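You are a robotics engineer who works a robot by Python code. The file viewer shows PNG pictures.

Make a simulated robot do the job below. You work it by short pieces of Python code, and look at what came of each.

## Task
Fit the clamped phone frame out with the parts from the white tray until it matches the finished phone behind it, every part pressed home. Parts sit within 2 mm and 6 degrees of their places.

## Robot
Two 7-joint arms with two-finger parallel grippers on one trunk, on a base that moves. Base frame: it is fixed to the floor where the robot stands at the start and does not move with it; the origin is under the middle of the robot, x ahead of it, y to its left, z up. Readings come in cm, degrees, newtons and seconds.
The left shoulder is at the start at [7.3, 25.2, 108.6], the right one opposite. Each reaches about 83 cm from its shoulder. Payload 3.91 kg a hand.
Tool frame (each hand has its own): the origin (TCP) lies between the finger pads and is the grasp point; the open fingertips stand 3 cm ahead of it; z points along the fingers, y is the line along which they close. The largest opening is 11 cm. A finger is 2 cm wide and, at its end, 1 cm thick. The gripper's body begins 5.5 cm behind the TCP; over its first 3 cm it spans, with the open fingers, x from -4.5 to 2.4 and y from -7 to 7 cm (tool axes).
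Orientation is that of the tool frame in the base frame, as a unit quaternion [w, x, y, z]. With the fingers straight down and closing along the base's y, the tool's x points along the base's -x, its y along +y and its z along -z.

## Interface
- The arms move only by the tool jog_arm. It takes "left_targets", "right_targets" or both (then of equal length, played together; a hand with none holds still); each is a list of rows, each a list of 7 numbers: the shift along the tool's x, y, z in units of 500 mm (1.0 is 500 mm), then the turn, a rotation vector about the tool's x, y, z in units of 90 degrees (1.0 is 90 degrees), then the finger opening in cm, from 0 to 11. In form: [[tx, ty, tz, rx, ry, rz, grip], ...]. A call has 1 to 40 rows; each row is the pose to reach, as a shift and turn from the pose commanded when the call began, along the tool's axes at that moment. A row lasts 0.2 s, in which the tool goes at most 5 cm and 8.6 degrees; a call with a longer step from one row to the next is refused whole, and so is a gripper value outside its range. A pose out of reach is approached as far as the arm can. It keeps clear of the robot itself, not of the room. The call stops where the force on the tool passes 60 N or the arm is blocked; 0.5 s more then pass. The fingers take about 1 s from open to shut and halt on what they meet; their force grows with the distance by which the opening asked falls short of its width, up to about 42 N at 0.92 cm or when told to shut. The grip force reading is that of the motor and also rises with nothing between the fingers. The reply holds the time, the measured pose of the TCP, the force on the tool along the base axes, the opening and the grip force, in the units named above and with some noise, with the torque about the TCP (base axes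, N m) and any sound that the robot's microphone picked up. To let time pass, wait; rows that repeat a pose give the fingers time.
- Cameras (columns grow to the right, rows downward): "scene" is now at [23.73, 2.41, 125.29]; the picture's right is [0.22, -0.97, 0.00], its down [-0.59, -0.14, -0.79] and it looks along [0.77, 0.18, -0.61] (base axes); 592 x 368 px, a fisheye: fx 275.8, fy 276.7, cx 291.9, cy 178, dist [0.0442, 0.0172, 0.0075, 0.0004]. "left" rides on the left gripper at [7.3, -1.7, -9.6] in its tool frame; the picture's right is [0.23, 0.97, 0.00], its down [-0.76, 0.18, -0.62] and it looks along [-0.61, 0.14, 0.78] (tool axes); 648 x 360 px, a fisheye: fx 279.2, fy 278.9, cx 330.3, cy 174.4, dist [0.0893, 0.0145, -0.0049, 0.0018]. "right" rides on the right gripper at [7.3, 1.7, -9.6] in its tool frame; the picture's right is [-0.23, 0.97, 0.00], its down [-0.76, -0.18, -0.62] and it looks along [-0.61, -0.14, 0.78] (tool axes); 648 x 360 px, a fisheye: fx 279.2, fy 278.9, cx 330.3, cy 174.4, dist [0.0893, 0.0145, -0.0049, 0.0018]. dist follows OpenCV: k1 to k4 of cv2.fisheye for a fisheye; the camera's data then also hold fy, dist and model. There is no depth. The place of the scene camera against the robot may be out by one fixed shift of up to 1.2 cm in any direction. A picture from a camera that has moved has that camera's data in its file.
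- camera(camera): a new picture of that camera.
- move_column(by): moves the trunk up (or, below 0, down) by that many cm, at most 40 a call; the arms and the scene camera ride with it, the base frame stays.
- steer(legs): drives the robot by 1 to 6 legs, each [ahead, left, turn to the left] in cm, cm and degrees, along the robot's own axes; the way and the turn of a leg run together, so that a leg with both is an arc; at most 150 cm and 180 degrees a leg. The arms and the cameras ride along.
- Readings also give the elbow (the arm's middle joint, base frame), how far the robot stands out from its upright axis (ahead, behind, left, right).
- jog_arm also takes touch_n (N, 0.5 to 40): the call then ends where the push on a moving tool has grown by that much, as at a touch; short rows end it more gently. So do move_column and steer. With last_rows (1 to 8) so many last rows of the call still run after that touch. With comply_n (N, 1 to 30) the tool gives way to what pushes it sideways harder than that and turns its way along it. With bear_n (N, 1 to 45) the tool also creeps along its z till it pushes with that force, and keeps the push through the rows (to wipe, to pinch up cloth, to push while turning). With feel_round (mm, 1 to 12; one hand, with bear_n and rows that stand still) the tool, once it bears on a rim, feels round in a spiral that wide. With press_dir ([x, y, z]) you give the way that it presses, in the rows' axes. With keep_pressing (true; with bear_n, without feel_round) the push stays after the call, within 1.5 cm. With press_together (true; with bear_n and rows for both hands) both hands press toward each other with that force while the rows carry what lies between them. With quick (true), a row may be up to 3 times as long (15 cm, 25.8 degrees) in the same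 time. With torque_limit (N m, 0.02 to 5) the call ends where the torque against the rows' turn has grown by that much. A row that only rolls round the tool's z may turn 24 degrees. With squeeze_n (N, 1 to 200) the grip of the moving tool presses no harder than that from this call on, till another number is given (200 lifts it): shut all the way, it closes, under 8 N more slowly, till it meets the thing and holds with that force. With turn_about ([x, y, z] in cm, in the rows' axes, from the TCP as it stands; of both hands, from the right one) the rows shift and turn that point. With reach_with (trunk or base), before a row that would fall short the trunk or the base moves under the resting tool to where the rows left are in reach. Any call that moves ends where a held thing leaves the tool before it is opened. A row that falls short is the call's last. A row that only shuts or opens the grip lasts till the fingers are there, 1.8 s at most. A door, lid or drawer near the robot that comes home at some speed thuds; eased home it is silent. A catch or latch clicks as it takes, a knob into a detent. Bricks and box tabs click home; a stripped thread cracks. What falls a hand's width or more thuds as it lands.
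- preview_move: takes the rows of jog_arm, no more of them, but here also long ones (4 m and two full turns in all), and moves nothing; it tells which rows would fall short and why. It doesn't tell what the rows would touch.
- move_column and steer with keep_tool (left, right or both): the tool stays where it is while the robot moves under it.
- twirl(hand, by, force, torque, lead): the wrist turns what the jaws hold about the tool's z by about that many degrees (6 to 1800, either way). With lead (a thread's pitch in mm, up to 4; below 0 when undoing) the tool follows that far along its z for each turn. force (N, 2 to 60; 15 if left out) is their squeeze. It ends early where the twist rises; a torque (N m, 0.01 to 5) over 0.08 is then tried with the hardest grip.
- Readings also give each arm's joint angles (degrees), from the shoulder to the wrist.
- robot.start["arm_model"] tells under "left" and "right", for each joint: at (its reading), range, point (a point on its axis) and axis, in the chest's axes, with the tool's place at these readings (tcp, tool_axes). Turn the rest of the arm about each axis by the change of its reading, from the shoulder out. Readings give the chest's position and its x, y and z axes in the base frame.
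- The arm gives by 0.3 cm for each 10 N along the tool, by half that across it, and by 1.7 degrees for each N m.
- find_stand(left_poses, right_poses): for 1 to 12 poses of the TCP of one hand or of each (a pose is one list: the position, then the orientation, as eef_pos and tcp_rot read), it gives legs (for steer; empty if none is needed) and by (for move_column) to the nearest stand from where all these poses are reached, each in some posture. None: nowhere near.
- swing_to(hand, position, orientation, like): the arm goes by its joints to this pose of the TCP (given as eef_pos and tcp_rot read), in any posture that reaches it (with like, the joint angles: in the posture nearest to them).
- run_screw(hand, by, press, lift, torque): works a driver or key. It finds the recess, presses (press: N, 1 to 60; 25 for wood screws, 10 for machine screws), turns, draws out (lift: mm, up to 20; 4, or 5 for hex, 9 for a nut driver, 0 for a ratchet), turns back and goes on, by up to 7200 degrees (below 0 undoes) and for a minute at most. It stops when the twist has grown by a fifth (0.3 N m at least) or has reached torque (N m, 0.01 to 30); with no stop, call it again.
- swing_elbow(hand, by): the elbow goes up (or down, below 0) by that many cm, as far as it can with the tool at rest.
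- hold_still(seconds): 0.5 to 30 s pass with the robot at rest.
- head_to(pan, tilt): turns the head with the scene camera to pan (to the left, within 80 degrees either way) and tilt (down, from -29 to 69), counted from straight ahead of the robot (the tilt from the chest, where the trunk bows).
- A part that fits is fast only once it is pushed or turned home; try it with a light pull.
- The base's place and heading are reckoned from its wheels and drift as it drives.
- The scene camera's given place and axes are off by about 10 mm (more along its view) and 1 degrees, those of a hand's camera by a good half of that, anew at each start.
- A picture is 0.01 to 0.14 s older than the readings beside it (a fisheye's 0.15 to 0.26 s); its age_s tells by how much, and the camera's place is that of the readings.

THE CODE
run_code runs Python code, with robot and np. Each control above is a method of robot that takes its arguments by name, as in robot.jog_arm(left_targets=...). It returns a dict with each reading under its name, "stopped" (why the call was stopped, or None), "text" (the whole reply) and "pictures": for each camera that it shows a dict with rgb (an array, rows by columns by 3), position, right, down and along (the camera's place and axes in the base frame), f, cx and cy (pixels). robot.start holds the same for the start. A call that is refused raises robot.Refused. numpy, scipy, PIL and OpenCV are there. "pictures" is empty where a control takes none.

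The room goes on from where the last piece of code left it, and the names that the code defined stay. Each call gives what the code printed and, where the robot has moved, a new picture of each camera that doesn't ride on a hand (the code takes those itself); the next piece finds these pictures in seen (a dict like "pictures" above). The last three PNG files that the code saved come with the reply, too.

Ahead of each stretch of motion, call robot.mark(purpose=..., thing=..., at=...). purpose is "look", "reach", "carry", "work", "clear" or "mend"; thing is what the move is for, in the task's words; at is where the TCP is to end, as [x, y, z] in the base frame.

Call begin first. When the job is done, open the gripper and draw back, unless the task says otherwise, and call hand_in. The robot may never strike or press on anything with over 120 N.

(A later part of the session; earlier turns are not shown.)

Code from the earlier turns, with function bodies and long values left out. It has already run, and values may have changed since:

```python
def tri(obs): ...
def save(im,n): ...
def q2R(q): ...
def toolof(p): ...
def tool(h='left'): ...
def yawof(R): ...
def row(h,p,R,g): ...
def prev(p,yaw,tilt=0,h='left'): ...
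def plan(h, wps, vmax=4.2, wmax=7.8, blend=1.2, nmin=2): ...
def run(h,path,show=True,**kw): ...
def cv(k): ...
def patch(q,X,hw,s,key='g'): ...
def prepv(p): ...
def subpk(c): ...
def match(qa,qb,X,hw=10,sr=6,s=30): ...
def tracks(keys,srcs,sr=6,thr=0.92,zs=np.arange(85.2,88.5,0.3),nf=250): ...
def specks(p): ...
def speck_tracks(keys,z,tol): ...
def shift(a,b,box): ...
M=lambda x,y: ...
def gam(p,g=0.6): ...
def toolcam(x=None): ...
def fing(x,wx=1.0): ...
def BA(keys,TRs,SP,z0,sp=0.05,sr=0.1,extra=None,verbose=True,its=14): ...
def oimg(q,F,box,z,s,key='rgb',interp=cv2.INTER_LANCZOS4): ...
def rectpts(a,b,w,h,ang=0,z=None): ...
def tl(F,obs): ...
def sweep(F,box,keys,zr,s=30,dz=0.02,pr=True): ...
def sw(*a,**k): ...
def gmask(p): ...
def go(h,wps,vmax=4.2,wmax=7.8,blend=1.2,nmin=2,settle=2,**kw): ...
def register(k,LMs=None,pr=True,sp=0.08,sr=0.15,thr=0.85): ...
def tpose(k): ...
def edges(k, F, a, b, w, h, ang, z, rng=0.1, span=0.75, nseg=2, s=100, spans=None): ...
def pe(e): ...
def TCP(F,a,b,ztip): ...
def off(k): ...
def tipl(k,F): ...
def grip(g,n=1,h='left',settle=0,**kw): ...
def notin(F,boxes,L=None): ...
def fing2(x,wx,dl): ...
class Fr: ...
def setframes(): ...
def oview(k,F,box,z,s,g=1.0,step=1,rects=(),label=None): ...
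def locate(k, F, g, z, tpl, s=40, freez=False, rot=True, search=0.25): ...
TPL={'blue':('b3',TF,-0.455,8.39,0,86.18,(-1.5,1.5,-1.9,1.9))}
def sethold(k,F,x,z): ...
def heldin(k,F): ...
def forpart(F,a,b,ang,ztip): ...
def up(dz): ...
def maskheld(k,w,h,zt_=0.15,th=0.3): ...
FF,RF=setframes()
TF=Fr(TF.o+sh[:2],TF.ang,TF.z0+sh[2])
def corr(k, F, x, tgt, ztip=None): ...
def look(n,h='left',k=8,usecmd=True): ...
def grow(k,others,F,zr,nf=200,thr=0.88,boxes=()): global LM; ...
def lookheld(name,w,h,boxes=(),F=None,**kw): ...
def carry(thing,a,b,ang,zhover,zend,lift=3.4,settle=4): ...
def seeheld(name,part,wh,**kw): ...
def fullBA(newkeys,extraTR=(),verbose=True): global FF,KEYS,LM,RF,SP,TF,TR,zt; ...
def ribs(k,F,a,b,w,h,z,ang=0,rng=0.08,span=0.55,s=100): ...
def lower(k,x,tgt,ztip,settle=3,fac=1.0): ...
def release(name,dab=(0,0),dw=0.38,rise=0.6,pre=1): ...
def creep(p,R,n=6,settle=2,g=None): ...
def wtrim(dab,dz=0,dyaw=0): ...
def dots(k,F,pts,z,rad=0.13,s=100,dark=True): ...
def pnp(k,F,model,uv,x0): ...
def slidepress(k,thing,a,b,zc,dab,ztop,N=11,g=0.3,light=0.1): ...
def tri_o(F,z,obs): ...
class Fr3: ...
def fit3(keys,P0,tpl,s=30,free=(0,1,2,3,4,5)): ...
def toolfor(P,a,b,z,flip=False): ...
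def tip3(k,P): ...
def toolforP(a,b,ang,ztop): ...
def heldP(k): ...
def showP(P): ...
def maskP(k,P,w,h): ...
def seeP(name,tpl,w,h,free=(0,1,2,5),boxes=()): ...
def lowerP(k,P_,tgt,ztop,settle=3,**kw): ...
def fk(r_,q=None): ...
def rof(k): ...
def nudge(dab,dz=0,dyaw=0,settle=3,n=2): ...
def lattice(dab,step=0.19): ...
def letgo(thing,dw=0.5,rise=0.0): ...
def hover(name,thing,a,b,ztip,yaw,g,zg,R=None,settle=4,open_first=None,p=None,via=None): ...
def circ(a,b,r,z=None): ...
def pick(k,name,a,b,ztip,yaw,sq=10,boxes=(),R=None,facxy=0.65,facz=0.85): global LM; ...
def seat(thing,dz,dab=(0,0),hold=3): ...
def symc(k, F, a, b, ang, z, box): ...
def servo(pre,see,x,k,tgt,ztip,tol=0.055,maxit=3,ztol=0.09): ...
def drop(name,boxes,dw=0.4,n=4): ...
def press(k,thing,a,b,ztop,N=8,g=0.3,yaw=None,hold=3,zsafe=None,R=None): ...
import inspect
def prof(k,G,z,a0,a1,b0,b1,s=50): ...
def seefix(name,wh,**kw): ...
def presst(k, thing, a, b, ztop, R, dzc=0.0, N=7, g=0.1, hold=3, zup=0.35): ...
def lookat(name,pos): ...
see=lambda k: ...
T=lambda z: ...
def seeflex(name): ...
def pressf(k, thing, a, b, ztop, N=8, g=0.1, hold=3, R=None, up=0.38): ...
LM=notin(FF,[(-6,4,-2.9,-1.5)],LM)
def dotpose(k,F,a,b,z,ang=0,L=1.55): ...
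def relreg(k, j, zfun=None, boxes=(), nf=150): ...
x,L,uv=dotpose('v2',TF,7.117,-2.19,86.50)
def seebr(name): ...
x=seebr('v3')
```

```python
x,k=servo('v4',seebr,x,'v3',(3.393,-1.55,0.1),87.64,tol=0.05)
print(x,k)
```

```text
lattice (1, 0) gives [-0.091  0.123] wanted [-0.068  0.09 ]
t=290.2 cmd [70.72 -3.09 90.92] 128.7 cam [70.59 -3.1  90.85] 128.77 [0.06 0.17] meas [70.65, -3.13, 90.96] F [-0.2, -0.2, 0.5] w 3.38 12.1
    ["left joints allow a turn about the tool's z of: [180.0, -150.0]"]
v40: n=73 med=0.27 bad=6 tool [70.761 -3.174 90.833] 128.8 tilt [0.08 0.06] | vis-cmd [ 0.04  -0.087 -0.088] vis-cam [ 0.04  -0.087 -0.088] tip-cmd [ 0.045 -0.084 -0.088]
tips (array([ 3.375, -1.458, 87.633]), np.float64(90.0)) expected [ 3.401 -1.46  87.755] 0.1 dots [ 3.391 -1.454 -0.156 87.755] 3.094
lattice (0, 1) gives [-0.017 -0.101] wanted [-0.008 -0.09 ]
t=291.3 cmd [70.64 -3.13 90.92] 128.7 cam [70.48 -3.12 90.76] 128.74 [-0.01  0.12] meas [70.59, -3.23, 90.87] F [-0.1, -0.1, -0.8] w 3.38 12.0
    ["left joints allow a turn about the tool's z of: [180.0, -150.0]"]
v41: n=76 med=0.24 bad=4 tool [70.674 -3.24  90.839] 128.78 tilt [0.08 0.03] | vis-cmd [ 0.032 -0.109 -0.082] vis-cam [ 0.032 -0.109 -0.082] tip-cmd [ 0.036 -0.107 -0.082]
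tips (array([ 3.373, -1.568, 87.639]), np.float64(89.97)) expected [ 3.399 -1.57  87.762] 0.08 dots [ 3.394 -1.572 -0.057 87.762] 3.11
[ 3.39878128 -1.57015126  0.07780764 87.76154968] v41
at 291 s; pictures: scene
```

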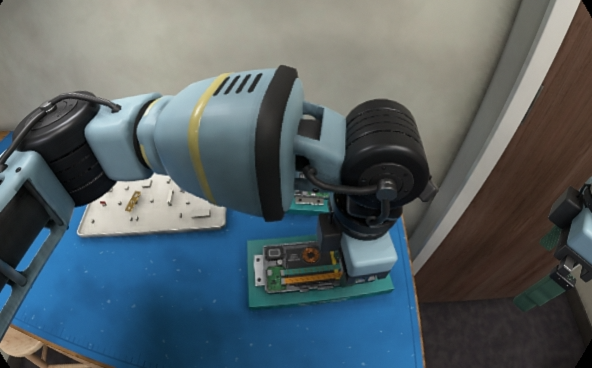

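```python
r=drop('v5',[(2.8,4.0,-3.5,0.4)],dw=0.45)
for z in(87.5,87.55): print(dotpose('v5',FF,3.39,-1.56,z)[:2])
save(oview('v5',FF,(1,6,-4.5,1.5),87.52,150,g=0.8,rects=[rectpts(3.388,0,0.645,0.45,0,87.12),rectpts(3.388,-1.55,0.7,3.4,0,87.52),rectpts(3.387,-3.1,0.645,0.45,0,87.12)]),'a.png')
```

```text
t=292.5 cmd [70.64 -3.13 90.92] 128.7 cam [70.48 -3.12 90.76] 128.74 [-0.01  0.12] meas [70.59, -3.23, 90.86] F [0.4, 0.9, 0.4] w 3.88 0.1
    ["left joints allow a turn about the tool's z of: [180.0, -150.0]"]
v5: n=73 med=0.26 bad=4 tool [70.674 -3.24  90.838] 128.78 tilt [0.08 0.03] | vis-cmd [ 0.032 -0.109 -0.083] vis-cam [ 0.032 -0.109 -0.083] tip-cmd [ 0.036 -0.107 -0.083]
(array([ 3.373, -1.568, 87.638]), np.float64(89.98))
(array([ 3.379, -1.555, -0.011, 87.5  ]), np.float64(3.098))
(array([ 3.406, -1.547, -0.017, 87.55 ]), np.float64(3.085))
at 293 s; pictures: scene, a.png
```

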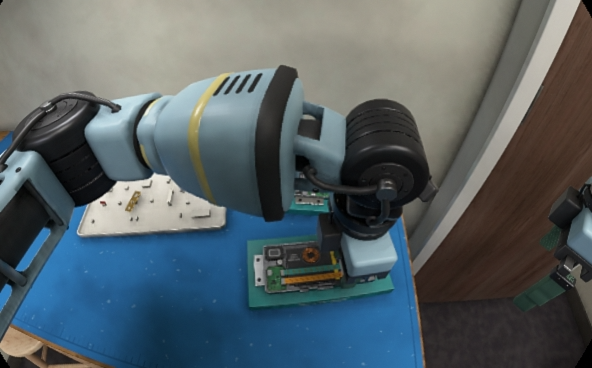

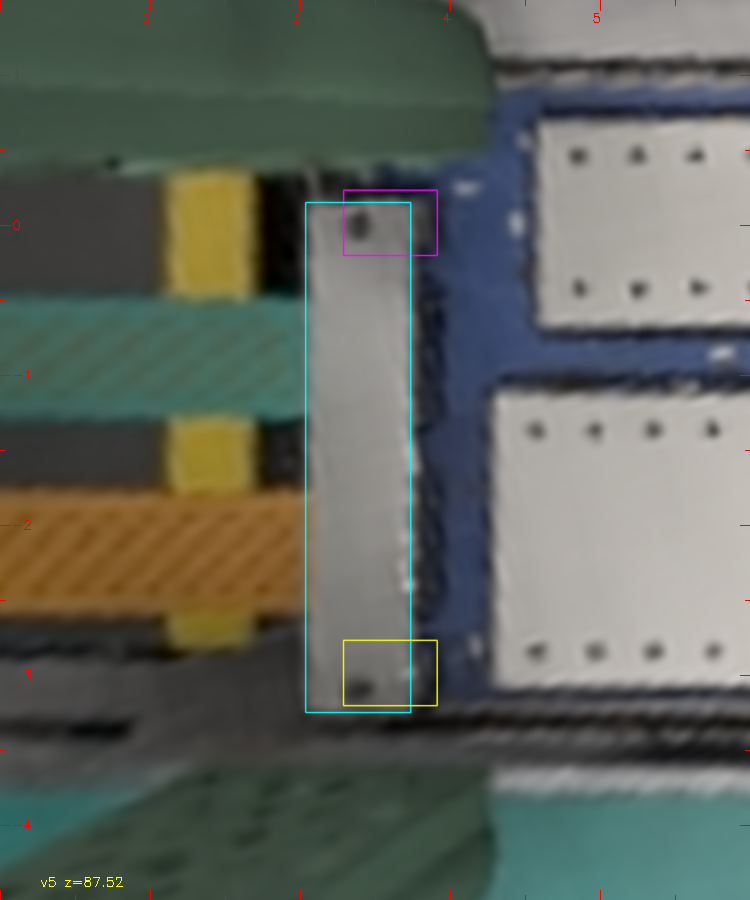

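```python
r=pressf('v5','silver bracket',3.39,-1.55,87.52,N=8,g=1.0)
```

```text
t=294.8 cmd [70.67 -3.13 90.58] 128.7 cam [70.58 -3.19 90.92] 128.71 [-0.01  0.11] meas [70.48, -3.18, 90.91] F [0.0, 0.3, 5.5] w 0.91 0.1
    ["left joints allow a turn about the tool's z of: [180.0, -160.0]", 'heard: snap']
mean force [-0.6, 0.43, 4.7] [0.0, 0.01, -0.02]
at 295 s; pictures: scene
```

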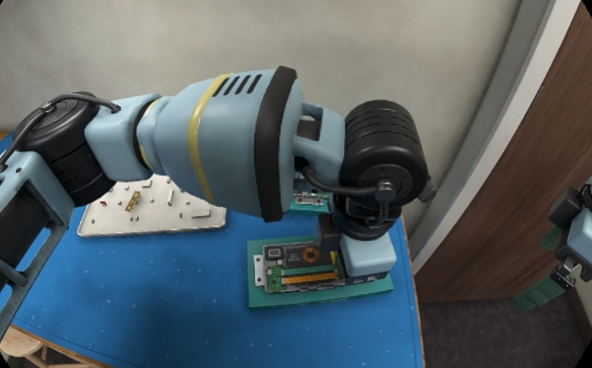

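```python
LM=notin(FF,[(2.8,4.0,-3.5,0.4)],LM)
r=hover('w1','cream bracket',3.49,-2.31+0.08,87.15,130,4.2,86.38)
grow('w1',['v1','c1','f1','k1','tr1','C1'],TF,(85.2,86.7),boxes=[(2.8,4.3,-4.3,-0.3),(6.4,7.9,-4.3,-0.3)]);register('w1');print(tipl('w1',TF))
x,L,uv1=dotpose('w1',TF,3.51,-2.31,86.48);print(x,L)
for j in('c1','f1','tr1'):
    _,Lj,uvj=dotpose(j,TF,3.51,-2.31,86.48);print(j,Lj,[TF.l(tri([(cv('w1'),uv1[i]),(cv(j),uvj[i])])[0]).round(3) for i in(0,1)])
save(oview('w1',TF,(0,9,-6,2),86.48,120,g=1.1,rects=[(x[0],x[1],0.7,3.4,x[2])]),'a.png')
```

```text
t=297.9 cmd [66.7  30.52 90.31] 130.0 cam [66.63 30.38 90.23] 129.85 [ 0.21 -0.2 ] meas [66.71, 30.43, 90.27] F [-0.2, -0.2, -0.3] w 4.22 0.1
    ["left joints allow a turn about the tool's z of: [140.0, -200.0]"]
[117.1, 49.4, -88.2, 98.7, -91.5, 90.0, -27.0]
w1: n=15 med=0.69 bad=7 tool [66.726 30.352 90.223] 130.17 tilt [0.2  0.05] | vis-cmd [ 0.027 -0.17  -0.088] vis-cam [ 0.027 -0.17  -0.088] tip-cmd [ 0.038 -0.168 -0.088]
(array([ 3.643, -2.309, 87.062]), np.float64(90.17))
grown 22
w1: n=31 med=0.39 bad=10 tool [66.735 30.354 90.215] 130.21 tilt [0.08 0.06] | vis-cmd [ 0.037 -0.168 -0.096] vis-cam [ 0.037 -0.168 -0.096] tip-cmd [ 0.041 -0.165 -0.096]
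(array([ 3.643, -2.305, 87.054]), np.float64(90.21))
[ 3.538 -2.302  0.38  86.48 ] 3.105
c1 3.109 [array([ 3.538, -0.749, 86.502]), array([ 3.543, -3.853, 86.495])]
f1 3.105 [array([ 3.506, -0.752, 86.437]), array([ 3.49 , -3.873, 86.403])]
tr1 3.107 [array([ 3.532, -0.748, 86.497]), array([ 3.526, -3.851, 86.479])]
at 298 s; pictures: scene, a.png
```

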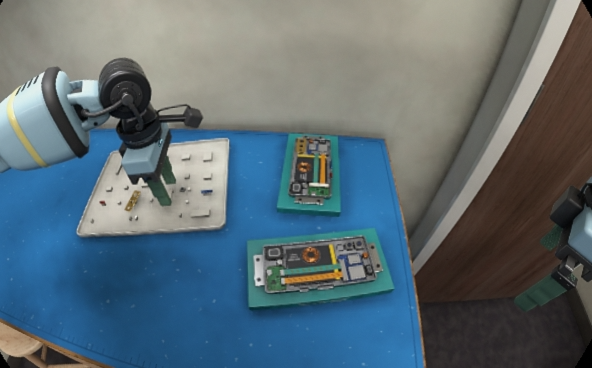

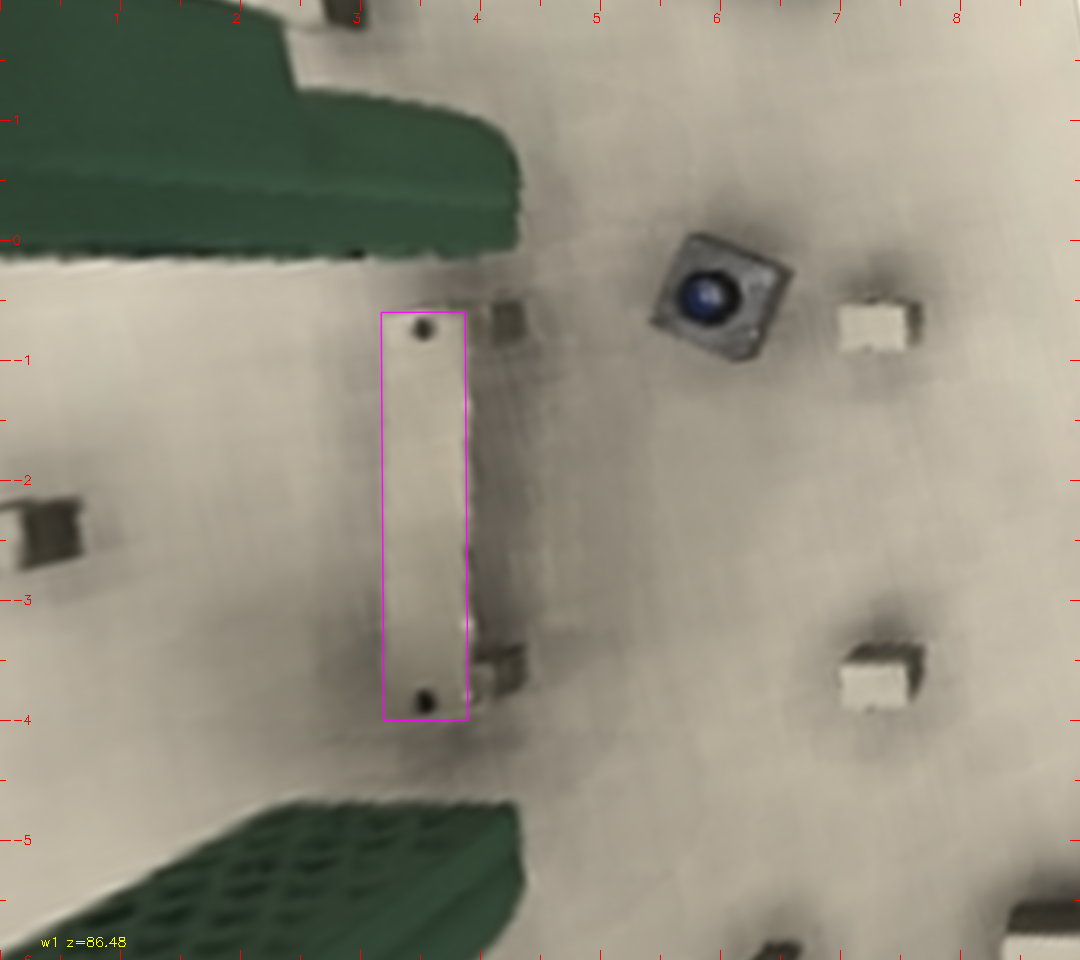

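```python
r=pick('w1','w2',3.54,-2.302,86.37,130.3,sq=10,boxes=[(2.8,4.3,-4.3,-0.3)],facz=1.0)
x,L,uv=dotpose('w2',TF,3.54,-2.3,86.49);print(x,L)
save(oview('w2',TF,(0.5,7,-6,1.5),86.49,120,g=1.1,rects=[(x[0],x[1],0.7,3.4,x[2])]),'a.png')
```

```text
t=300.2 cmd [66.65 30.55 89.63] 130.2 cam [66.66 30.46 89.53] 130.22 [0.04 0.09] meas [66.54, 30.6, 89.75] F [-0.6, -0.6, -0.2] w 3.36 11.2
    ["left joints allow a turn about the tool's z of: [140.0, -200.0]"]
w2: n=26 med=0.51 bad=10 tool [66.657 30.427 89.603] 130.57 tilt [-0.06  0.25] | vis-cmd [ 0.009 -0.119 -0.024] vis-cam [ 0.009 -0.119 -0.024] tip-cmd [ 0.005 -0.105 -0.024]
(array([ 3.525, -2.317, 86.442]), np.float64(90.57))
[ 3.557 -2.32   0.445 86.49 ] 3.114
at 300 s; pictures: scene, a.png
```

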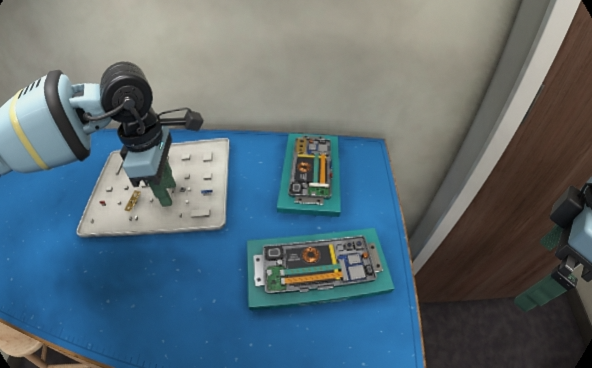

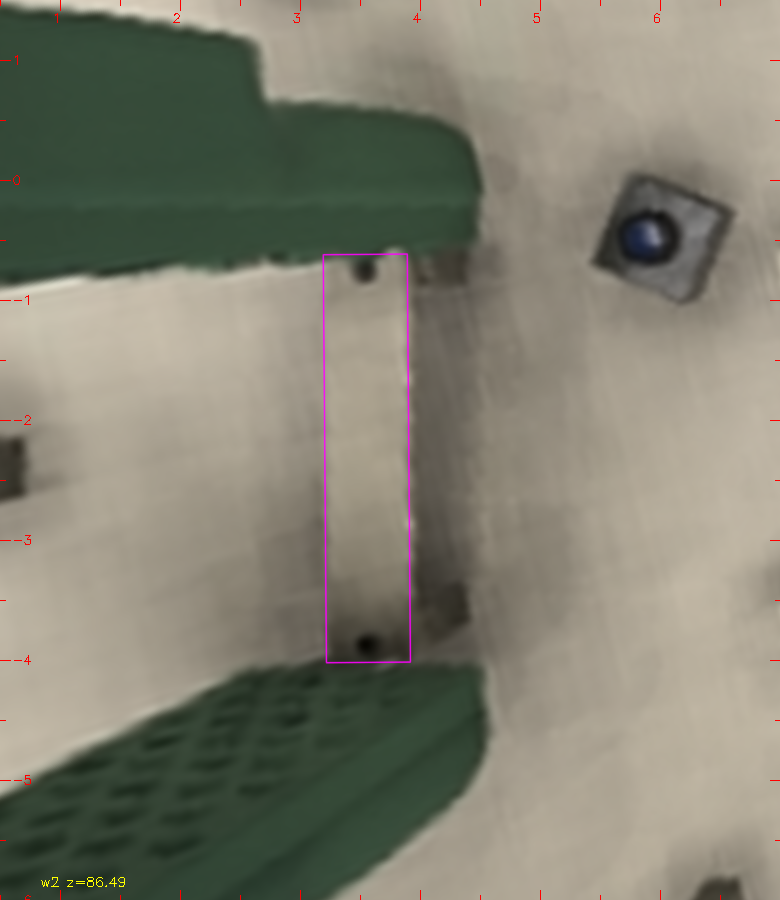

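```python
x,L,uv=dotpose('w2',TF,3.56,-2.32,86.51);sethold('w2',TF,(x[0],x[1],x[2]),86.51)
r=carry('cream bracket',-5.405-0.03,-1.552+0.06,-0.55,87.88,87.54)
x=seebr('w3')
save(oview('w3',FF,(-8.5,-1,-5,2),87.12,130,g=0.8,rects=[(-5.39,0,0.645,0.45,0),rectpts(x[0],x[1],0.7,3.4,x[2],x[3]),(-5.42,-3.105,0.645,0.45,0)]),'a.png')
```

```text
in hand [0.044 0.001 2.932] -180.1
t=303.1 cmd [65.19  3.71 91.08] 128.4 cam [65.16  3.75 90.94] 128.55 [-0.01 -0.08] meas [65.09, 3.67, 90.98] F [-0.5, 0.1, -0.4] w 3.36 11.6
    ["left joints allow a turn about the tool's z of: [180.0, -150.0]"]
[117.8, 21.6, -88.8, 115.1, -91.1, 91.2, 15.9]
w3: n=41 med=0.18 bad=4 tool [65.196  3.671 90.997] 128.51 tilt [0.13 0.04] | vis-cmd [ 0.004 -0.037 -0.083] vis-cam [ 0.004 -0.037 -0.083] tip-cmd [ 0.011 -0.035 -0.083]
tips (array([-5.445, -1.504, 87.797]), np.float64(89.7)) expected [-5.401 -1.506 87.866] -0.4 dots [-5.402 -1.501 -0.704 87.866] 3.091
at 303 s; pictures: scene, a.png
```

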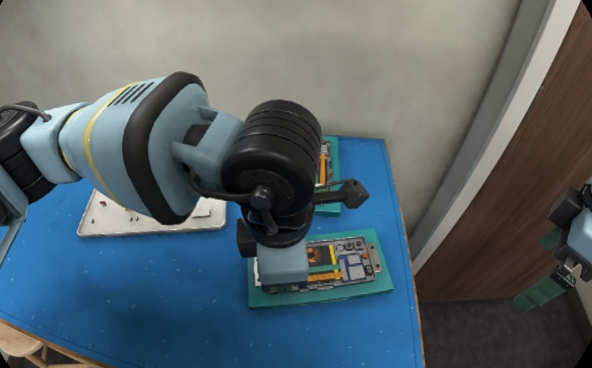

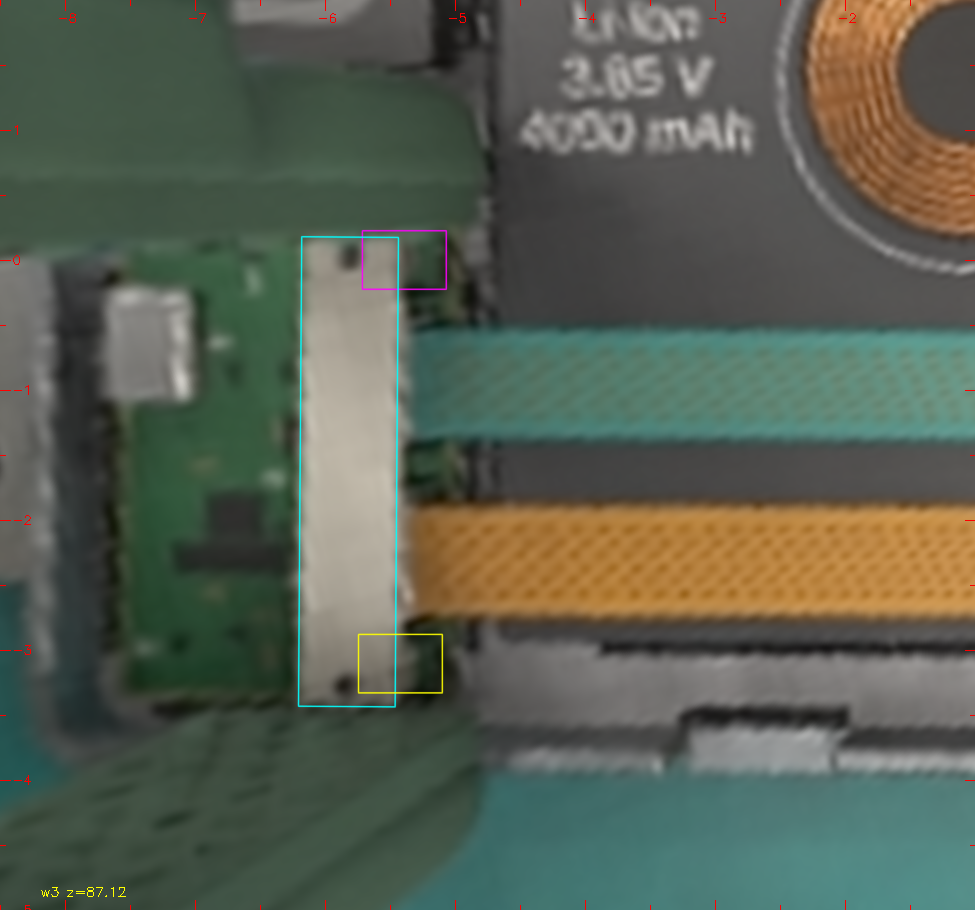

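```python
r=nudge((0,-0.03),87.64-87.797,0)
x=seebr('w4')
```

```text
t=304.2 cmd [65.17  3.69 90.92] 128.4 cam [65.07  3.88 90.96] 128.55 [0.09 0.03] meas [65.02, 3.72, 91.01] F [-0.3, 0.8, -0.6] w 3.36 11.9
    ["left joints allow a turn about the tool's z of: [180.0, -150.0]"]
w4: n=41 med=0.18 bad=5 tool [65.118  3.634 90.894] 128.54 tilt [0.13 0.03] | vis-cmd [-0.05  -0.055 -0.029] vis-cam [-0.05  -0.055 -0.029] tip-cmd [-0.043 -0.053 -0.029]
tips (array([-5.464, -1.588, 87.694]), np.float64(89.73)) expected [-5.421 -1.589 87.763] -0.37 dots [-5.422 -1.585 -0.656 87.763] 3.09
at 304 s; pictures: scene
```

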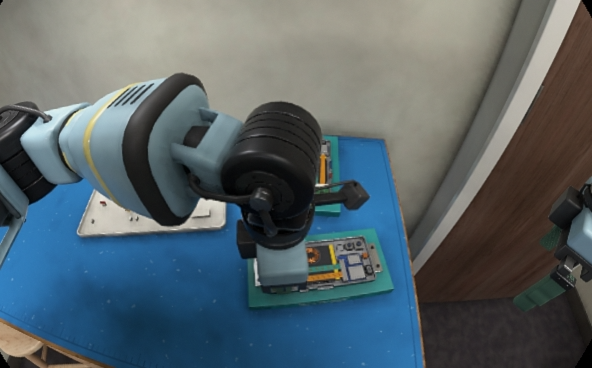

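```python
r=drop('w5',[(-6,-4.8,-3.5,0.4)],dw=0.45)
for z in(87.5,87.55): print(dotpose('w5',FF,-5.41,-1.56,z)[:2])
save(oview('w5',FF,(-8,-3,-4.5,1.5),87.52,150,g=0.8,rects=[rectpts(-5.39,0,0.645,0.45,0,87.12),rectpts(-5.405,-1.552,0.7,3.4,-0.55,87.52),rectpts(-5.42,-3.105,0.645,0.45,0,87.12)]),'a.png')
```

```text
t=305.4 cmd [65.17  3.69 90.92] 128.4 cam [65.07  3.87 90.96] 128.54 [0.09 0.03] meas [65.02, 3.72, 91.01] F [0.0, -0.2, -0.4] w 3.77 0.1
    ["left joints allow a turn about the tool's z of: [180.0, -150.0]"]
w5: n=41 med=0.16 bad=5 tool [65.118  3.627 90.901] 128.52 tilt [0.12 0.01] | vis-cmd [-0.05  -0.062 -0.022] vis-cam [-0.05  -0.062 -0.022] tip-cmd [-0.043 -0.062 -0.022]
(array([-5.458, -1.593, 87.701]), np.float64(89.72))
(array([-5.426, -1.583, -0.327, 87.5  ]), np.float64(3.096))
(array([-5.399, -1.574, -0.324, 87.55 ]), np.float64(3.084))
at 305 s; pictures: scene, a.png
```

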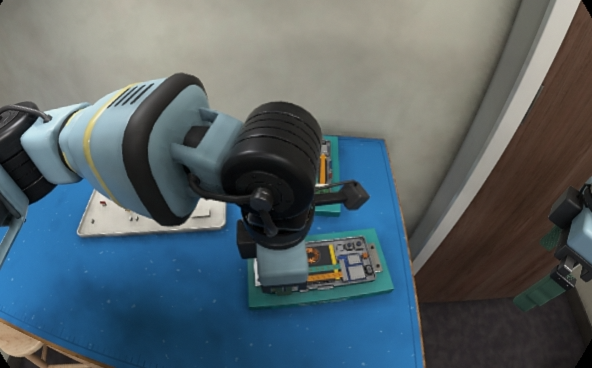

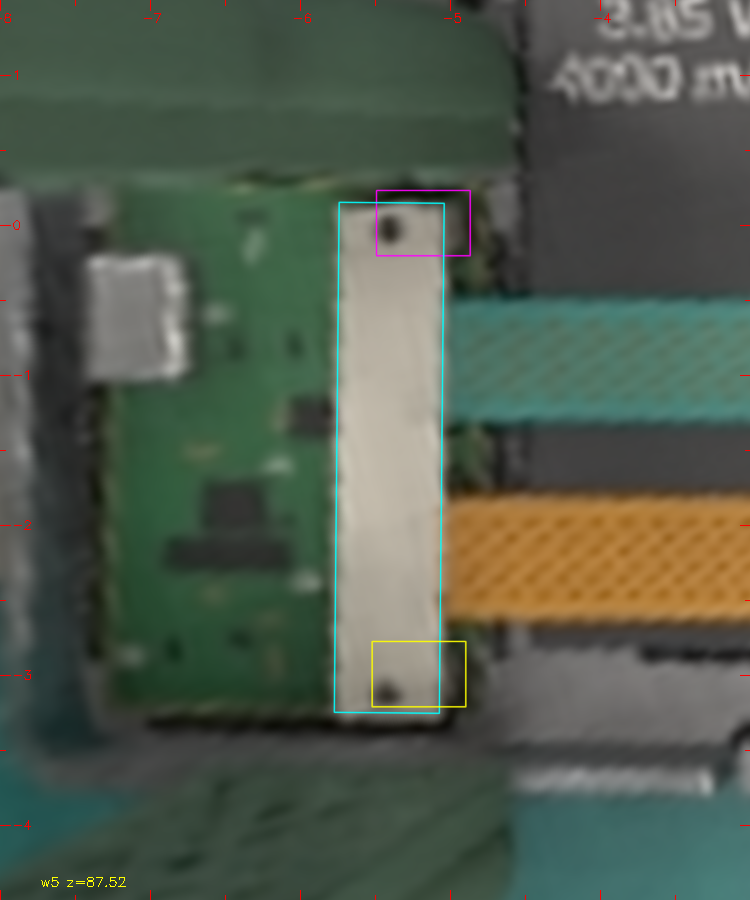

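```python
r=pressf('w5','cream bracket',-5.41,-1.56,87.52,N=8,g=1.0)
ims=[oview(k,TF,(3,8.5,-3.4,2),85.72,95,g=1.0,rects=[(5.72,-0.65,0.88,0.88,-24)]) for k in('w1','w2','f1','k1','tr1','c1')]
save(np.vstack([np.hstack(ims[:3]),np.hstack(ims[3:])]),'a.png')
for k in('w1','w2','f1','k1'): pe(edges(k,TF,5.72,-0.65,0.88,0.88,-24,85.72,rng=0.12))
```

```text
t=307.7 cmd [65.22  3.67 90.52] 128.4 cam [65.06  3.57 90.83] 128.58 [0.06 0.15] meas [65.26, 3.6, 90.72] F [-1.3, 0.4, 5.2] w 0.91 0.1
    ["left joints allow a turn about the tool's z of: [180.0, -150.0]", 'heard: snap']
mean force [-0.13, 0.99, 5.37] [0.03, -0.01, 0.02]
L: +0.104(9) -0.042(9)  R: +0.024(10) +0.022(11)  B: -0.107(8) -0.112(9)  T: -0.093(13) +0.113(12)
L: +0.091(15) +0.102(15)  R: +0.038(9) +0.030(12)  B: -0.104(10) -0.101(7)  T: -0.095(14) +0.112(13)
L: +0.058(13) -0.044(30)  R: -0.090(33) -0.097(34)  B: -0.100(37) -0.110(36)  T: -0.074(33) +0.077(19)
L: +0.030(16) -0.110(9)  R: -0.022(5) -0.033(4)  B: -0.106(20) -0.118(18)  T: +0.046(7) +0.100(9)
at 308 s; pictures: scene, a.png
```

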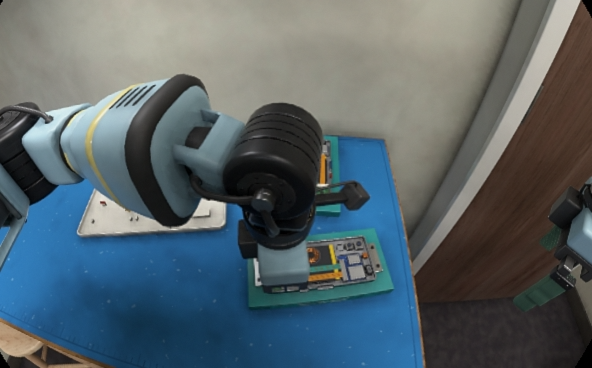

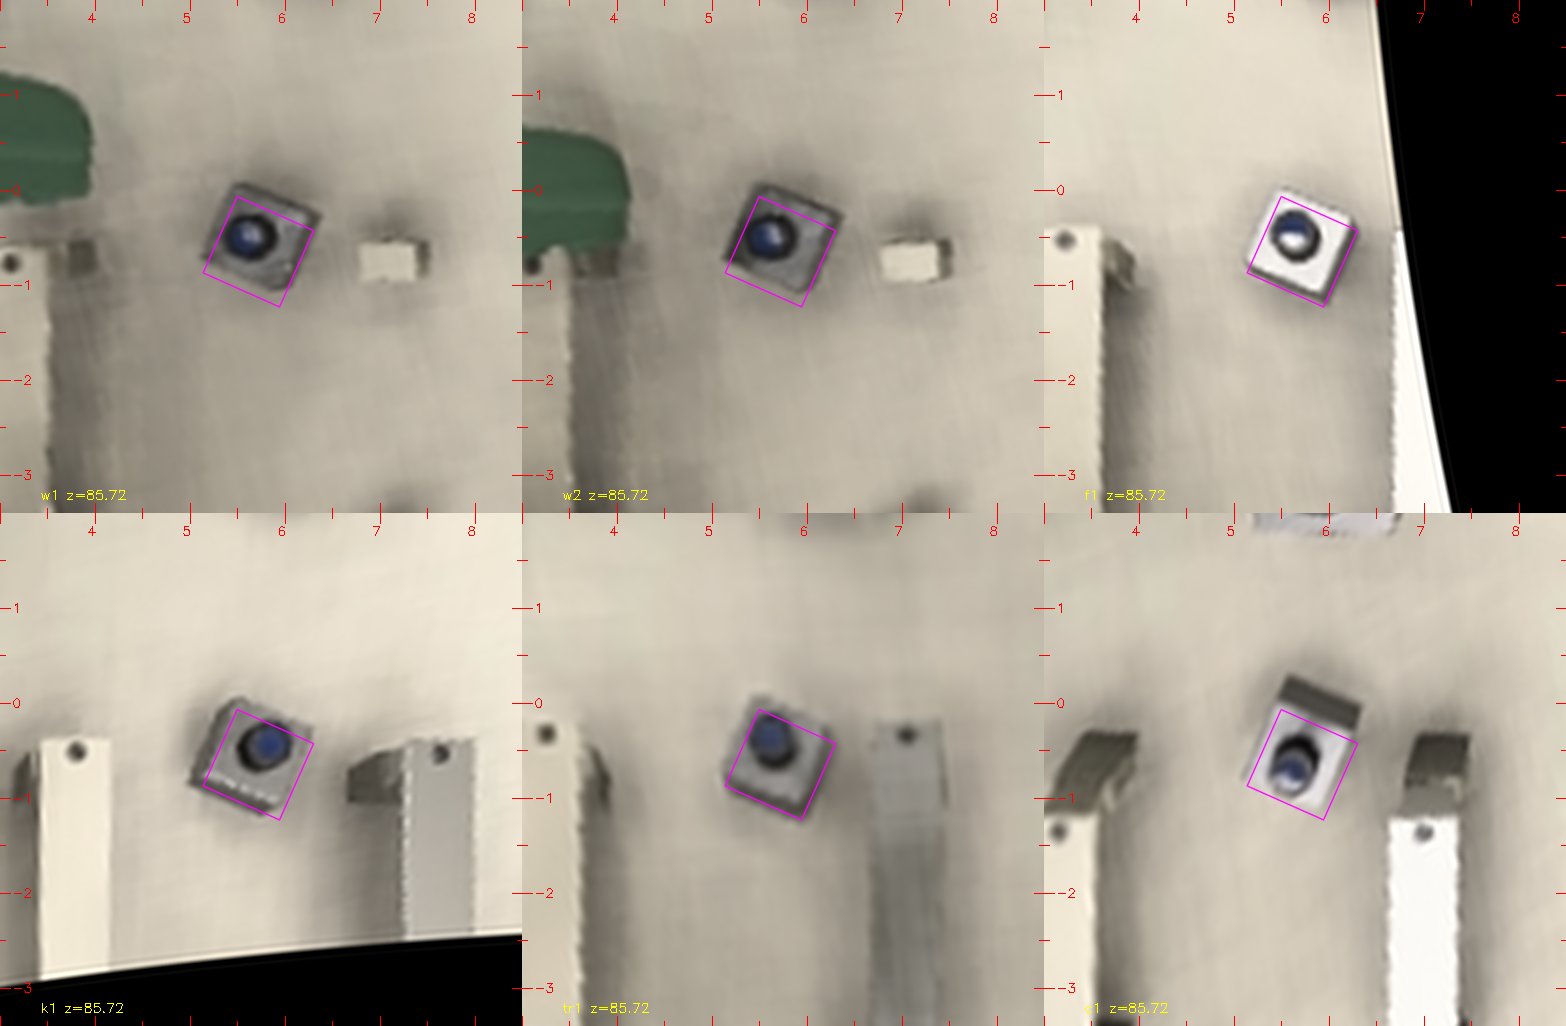

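```python
LM=notin(FF,[(-6,-4.8,-3.5,0.4)],LM)
r=hover('q1','small camera',5.70-0.23-0.08,-0.53+0.10+0.08,86.65,107,1.65,85.6)
pe(edges('q1',TF,5.70,-0.53,0.88,0.88,-23,85.73,rng=0.1))
save(oview('q1',TF,(2.5,9,-3.5,2.5),85.73,150,g=0.9,rects=[(5.70,-0.53,0.88,0.88,-23),circ(5.70,-0.53,0.25,85.92)]),'a.png')
```

```text
t=310.6 cmd [69.36 30.28 89.81] 107.0 cam [69.38 30.23 89.78] 107.07 [-0.05 -0.14] meas [69.3, 30.37, 89.83] F [-0.4, -0.1, 0.3] w 1.6 0.1
    ["left joints allow a turn about the tool's z of: [120.0, -220.0]"]
[118.3, 44.8, -89.4, 92.5, -91.0, 89.6, -51.3]
q1: n=15 med=0.56 bad=7 tool [69.425 30.233 89.802] 107.43 tilt [ 0.   -0.06] | vis-cmd [ 0.066 -0.042 -0.009] vis-cam [ 0.066 -0.042 -0.009] tip-cmd [ 0.066 -0.045 -0.009]
(array([ 5.467, -0.329, 86.641]), np.float64(67.43))
L: +0.015(7) +0.047(8)  R: +0.001(7) -0.002(4)  B: -0.014(7) +0.000(8)  T: +0.072(5) -0.012(6)
at 311 s; pictures: scene, a.png
```

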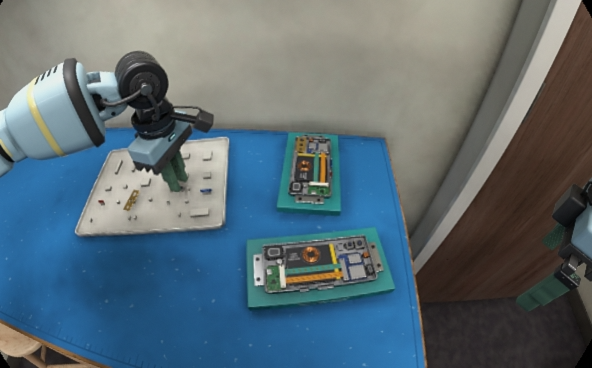

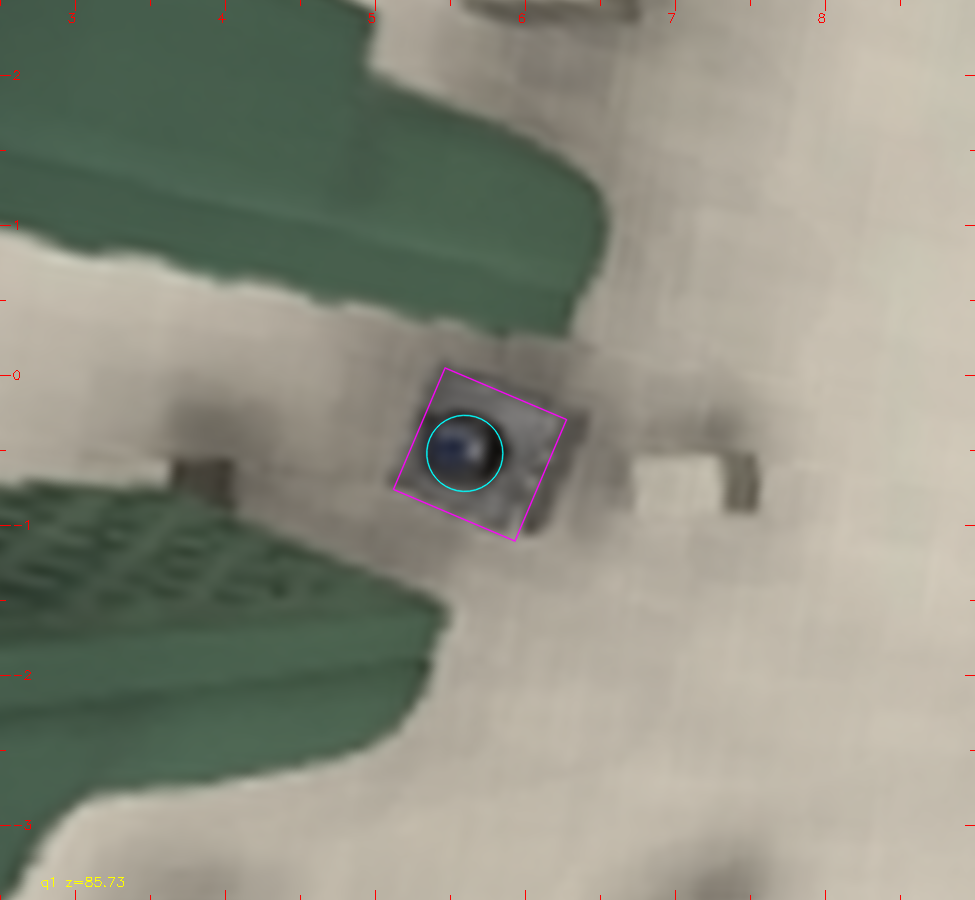

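```python
r=pick('q1','q2',5.46,-0.42,85.64,107.2,sq=10,boxes=[(4.9,6.5,-1.3,0.3)],facz=0)
pe(edges('q2',TF,5.69,-0.52,0.88,0.88,-23,85.73,rng=0.1))
save(oview('q2',TF,(3.5,8,-2.7,1.7),85.73,200,g=0.7,rects=[(5.69,-0.52,0.88,0.88,-23),circ(5.69,-0.52,0.25,85.92)]),'a.png')
```

```text
t=312.8 cmd [69.31 30.21 88.8 ] 106.9 cam [69.23 30.25 88.83] 107.05 [-0.04 -0.09] meas [69.14, 30.26, 88.86] F [0.4, 0.7, -0.8] w 0.8 17.3
    ["left joints allow a turn about the tool's z of: [120.0, -220.0]"]
q2: n=10 med=0.38 bad=0 tool [69.368 30.206 88.783] 107.48 tilt [-0.08 -0.08] | vis-cmd [ 0.06   0.    -0.017] vis-cam [ 0.06   0.    -0.017] tip-cmd [ 0.056 -0.004 -0.017]
(array([ 5.449, -0.394, 85.623]), np.float64(67.48))
L: -0.028(7) -0.014(5)  R: -0.096(4) +0.003(5)  B: -0.035(2) +0.073(2)  T: -0.090(0) -0.110(2)
at 313 s; pictures: scene, a.png
```

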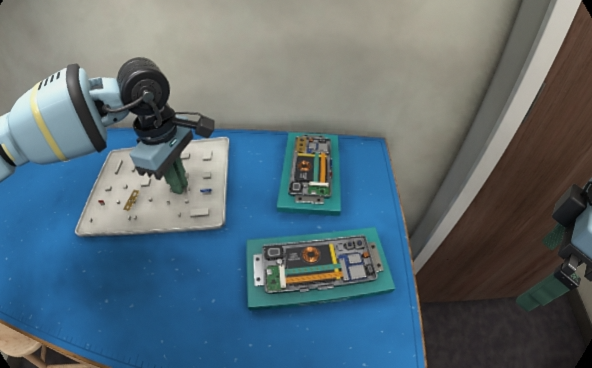

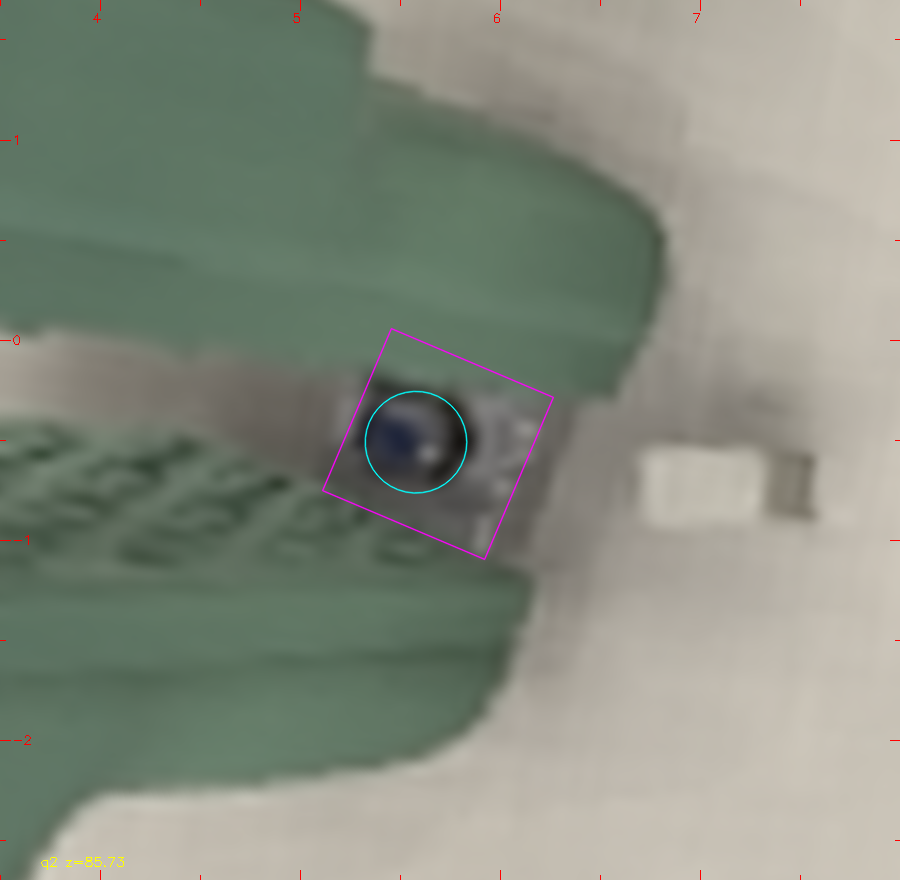

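```python
sethold('q2',TF,(5.70,-0.50,-22.52),85.73)
TPL['camS']=('q2',TF,5.70,-0.50,-22.52,85.73,(-0.38,0.52,-0.36,0.25))
r=carry('small camera',3.791,2.35,0,87.9,87.33)
x=seeheld('q3','camS',(1.1,1.1),rot=False)
save(oview('q3',FF,(1,8,-1,5),87.1,150,g=0.8,rects=[(3.791,2.35,1.09,1.09,0),rectpts(x[0],x[1],0.9,0.9,x[2],x[3])]),'a.png')
```

```text
in hand [0.273 0.002 2.893] -180.0
t=315.9 cmd [73.82 -0.9  91.1 ] 128.8 cam [73.69 -0.87 91.37] 128.82 [ 0.02 -0.12] meas [73.72, -0.96, 91.35] F [0.1, 0.0, 0.3] w 0.8 17.2
    ["left joints allow a turn about the tool's z of: [180.0, -160.0]"]
[120.3, 7.1, -89.5, 92.6, -89.6, 90.4, 8.2]
q3: n=107 med=0.20 bad=11 tool [73.877 -0.907 91.227] 128.87 tilt [ 0.08 -0.09] | vis-cmd [ 0.053 -0.011  0.127] vis-cam [ 0.053 -0.011  0.127] tip-cmd [ 0.057 -0.016  0.127]
tips (array([ 3.567,  2.387, 88.027]), np.float64(90.06)) expected [ 3.84   2.385 88.135] 0.07 seen [ 3.807  2.404  0.068 88.135] 0.727
at 316 s; pictures: scene, a.png
```

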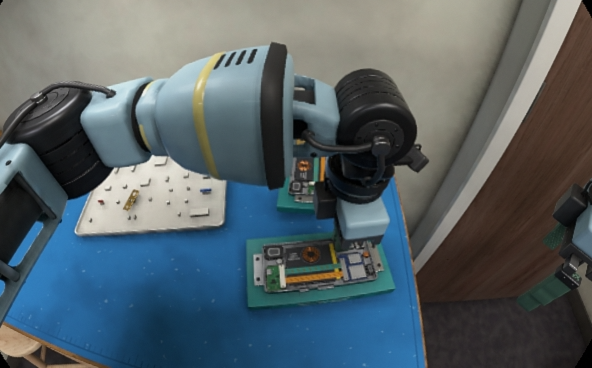

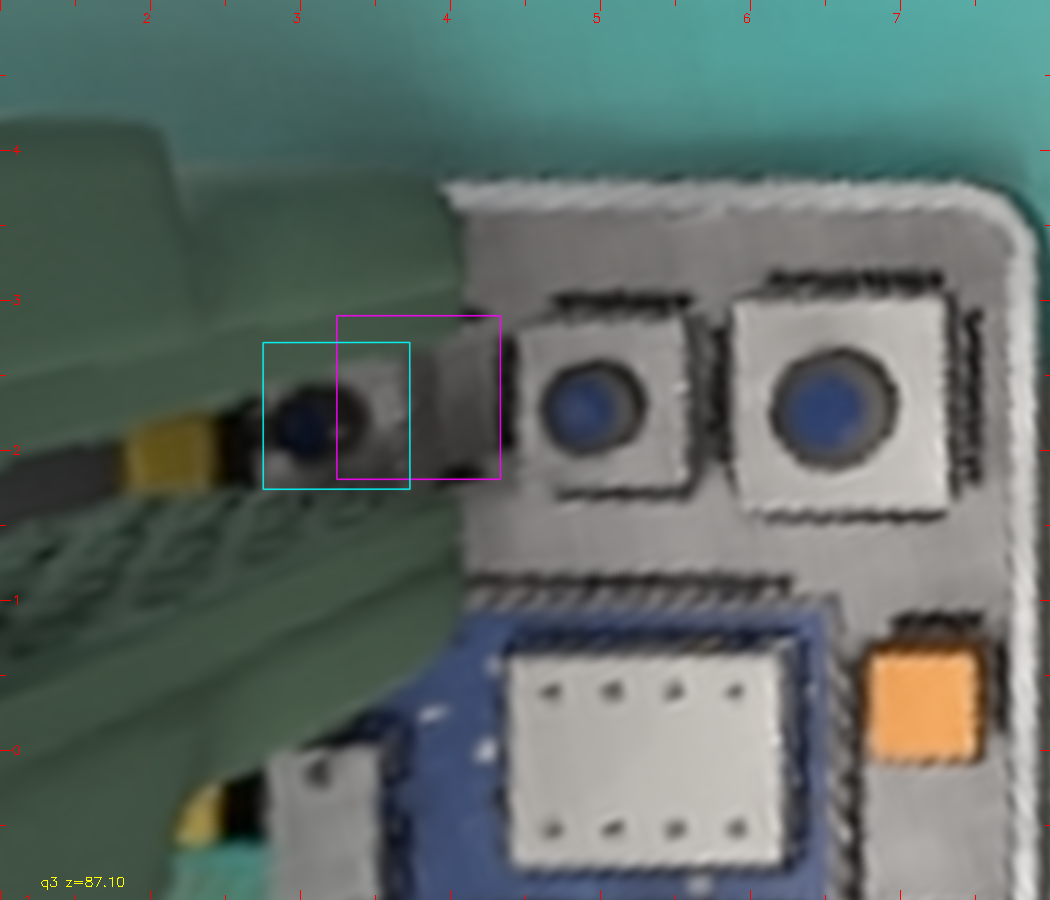

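```python
see=lambda k:seefix(k,(1.1,1.1))
x=np.array([3.84,2.385,0.07,88.135])
x,k=servo('q4',see,x,'q3',(3.81,2.35,0),87.66,tol=0.052)
save(oview(k,FF,(1,8,-1,5),87.1,150,g=0.8,rects=[(3.791,2.35,1.09,1.09,0),rectpts(x[0],x[1],0.9,0.9,x[2],x[3])]),'a.png')
```

```text
lattice (0, 0) gives [0. 0.] wanted [-0.03  -0.035]
t=317.2 cmd [73.82 -0.9  90.73] 128.8 cam [73.77 -0.92 90.74] 128.8 [ 0.04 -0.07] meas [73.82, -0.87, 90.8] F [0.1, 0.2, 1.2] w 0.8 17.3
    ["left joints allow a turn about the tool's z of: [180.0, -160.0]"]
q40: n=106 med=0.22 bad=14 tool [73.873 -0.918 90.744] 128.82 tilt [ 0.13 -0.09] | vis-cmd [ 0.048 -0.023  0.011] vis-cam [ 0.048 -0.023  0.011] tip-cmd [ 0.055 -0.027  0.011]
tips (array([ 3.574,  2.378, 87.544]), np.float64(90.02)) part [ 3.847  2.376 87.652] 0.02
at 317 s; pictures: scene, a.png
```

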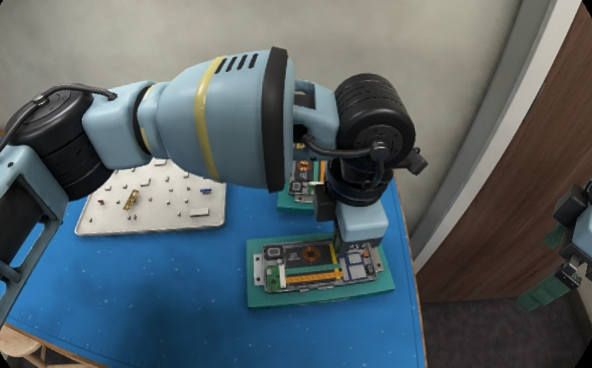

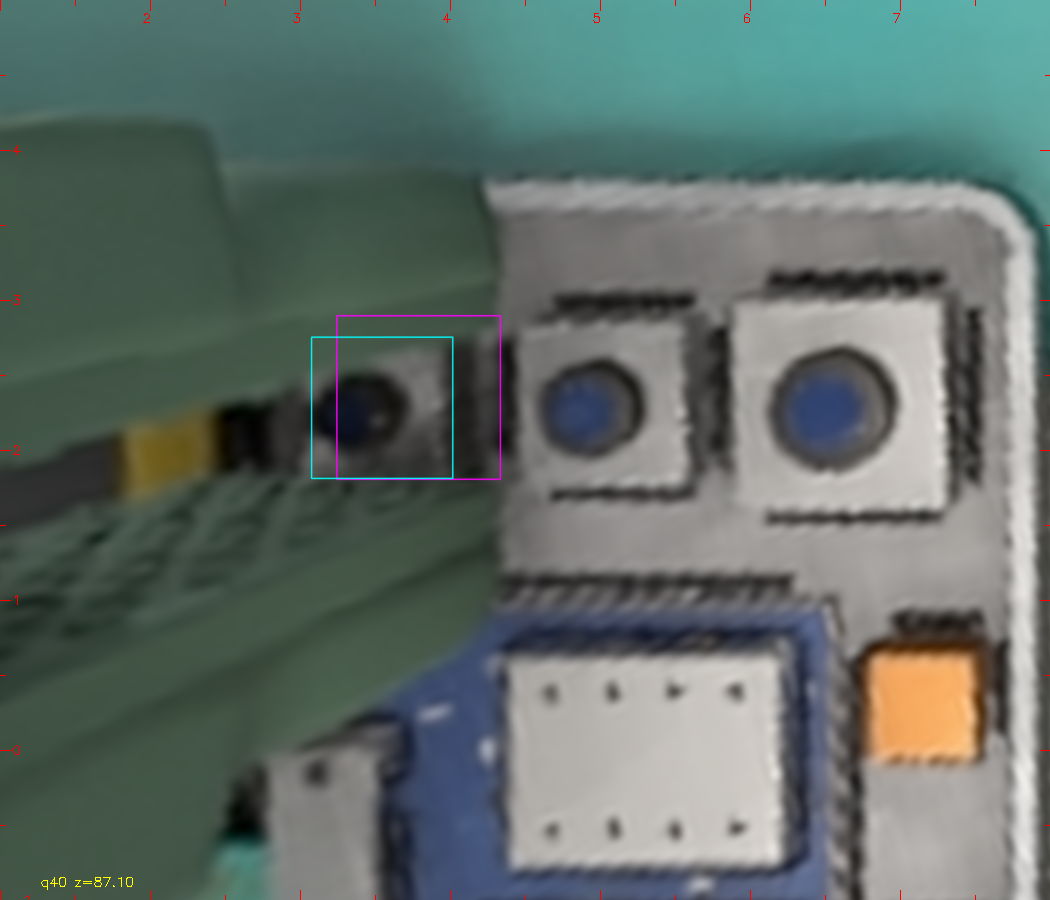

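```python
r=drop('q5',[(3.1,4.5,1.6,3.1)],dw=0.42)
save(oview('q5',FF,(2,6.5,0.5,4),87.3,220,g=0.7,rects=[rectpts(3.791,2.35,1.09,1.09,0,87.1),rectpts(3.791,2.35,0.9,0.9,0,87.3),circ(3.791,2.35,0.25,87.5),rectpts(5.157,2.359,1.1,1.1,0,87.3)]),'a.png')
print(locate('q5',FF,(3.8,2.36,0),87.3,TPL['camS'],rot=False))
```

```text
t=318.4 cmd [73.82 -0.9  90.73] 128.8 cam [73.77 -0.92 90.74] 128.8 [ 0.04 -0.07] meas [73.82, -0.87, 90.8] F [-0.5, 0.6, 0.3] w 1.2 0.1
    ["left joints allow a turn about the tool's z of: [180.0, -160.0]"]
q5: n=106 med=0.22 bad=14 tool [73.873 -0.92  90.745] 128.82 tilt [ 0.12 -0.1 ] | vis-cmd [ 0.049 -0.025  0.012] vis-cam [ 0.049 -0.025  0.012] tip-cmd [ 0.055 -0.03   0.012]
(array([ 3.576,  2.376, 87.545]), np.float64(90.02))
(array([ 3.745,  2.351,  0.   , 87.3  ]), np.float32(0.675))
at 318 s; pictures: scene, a.png
```

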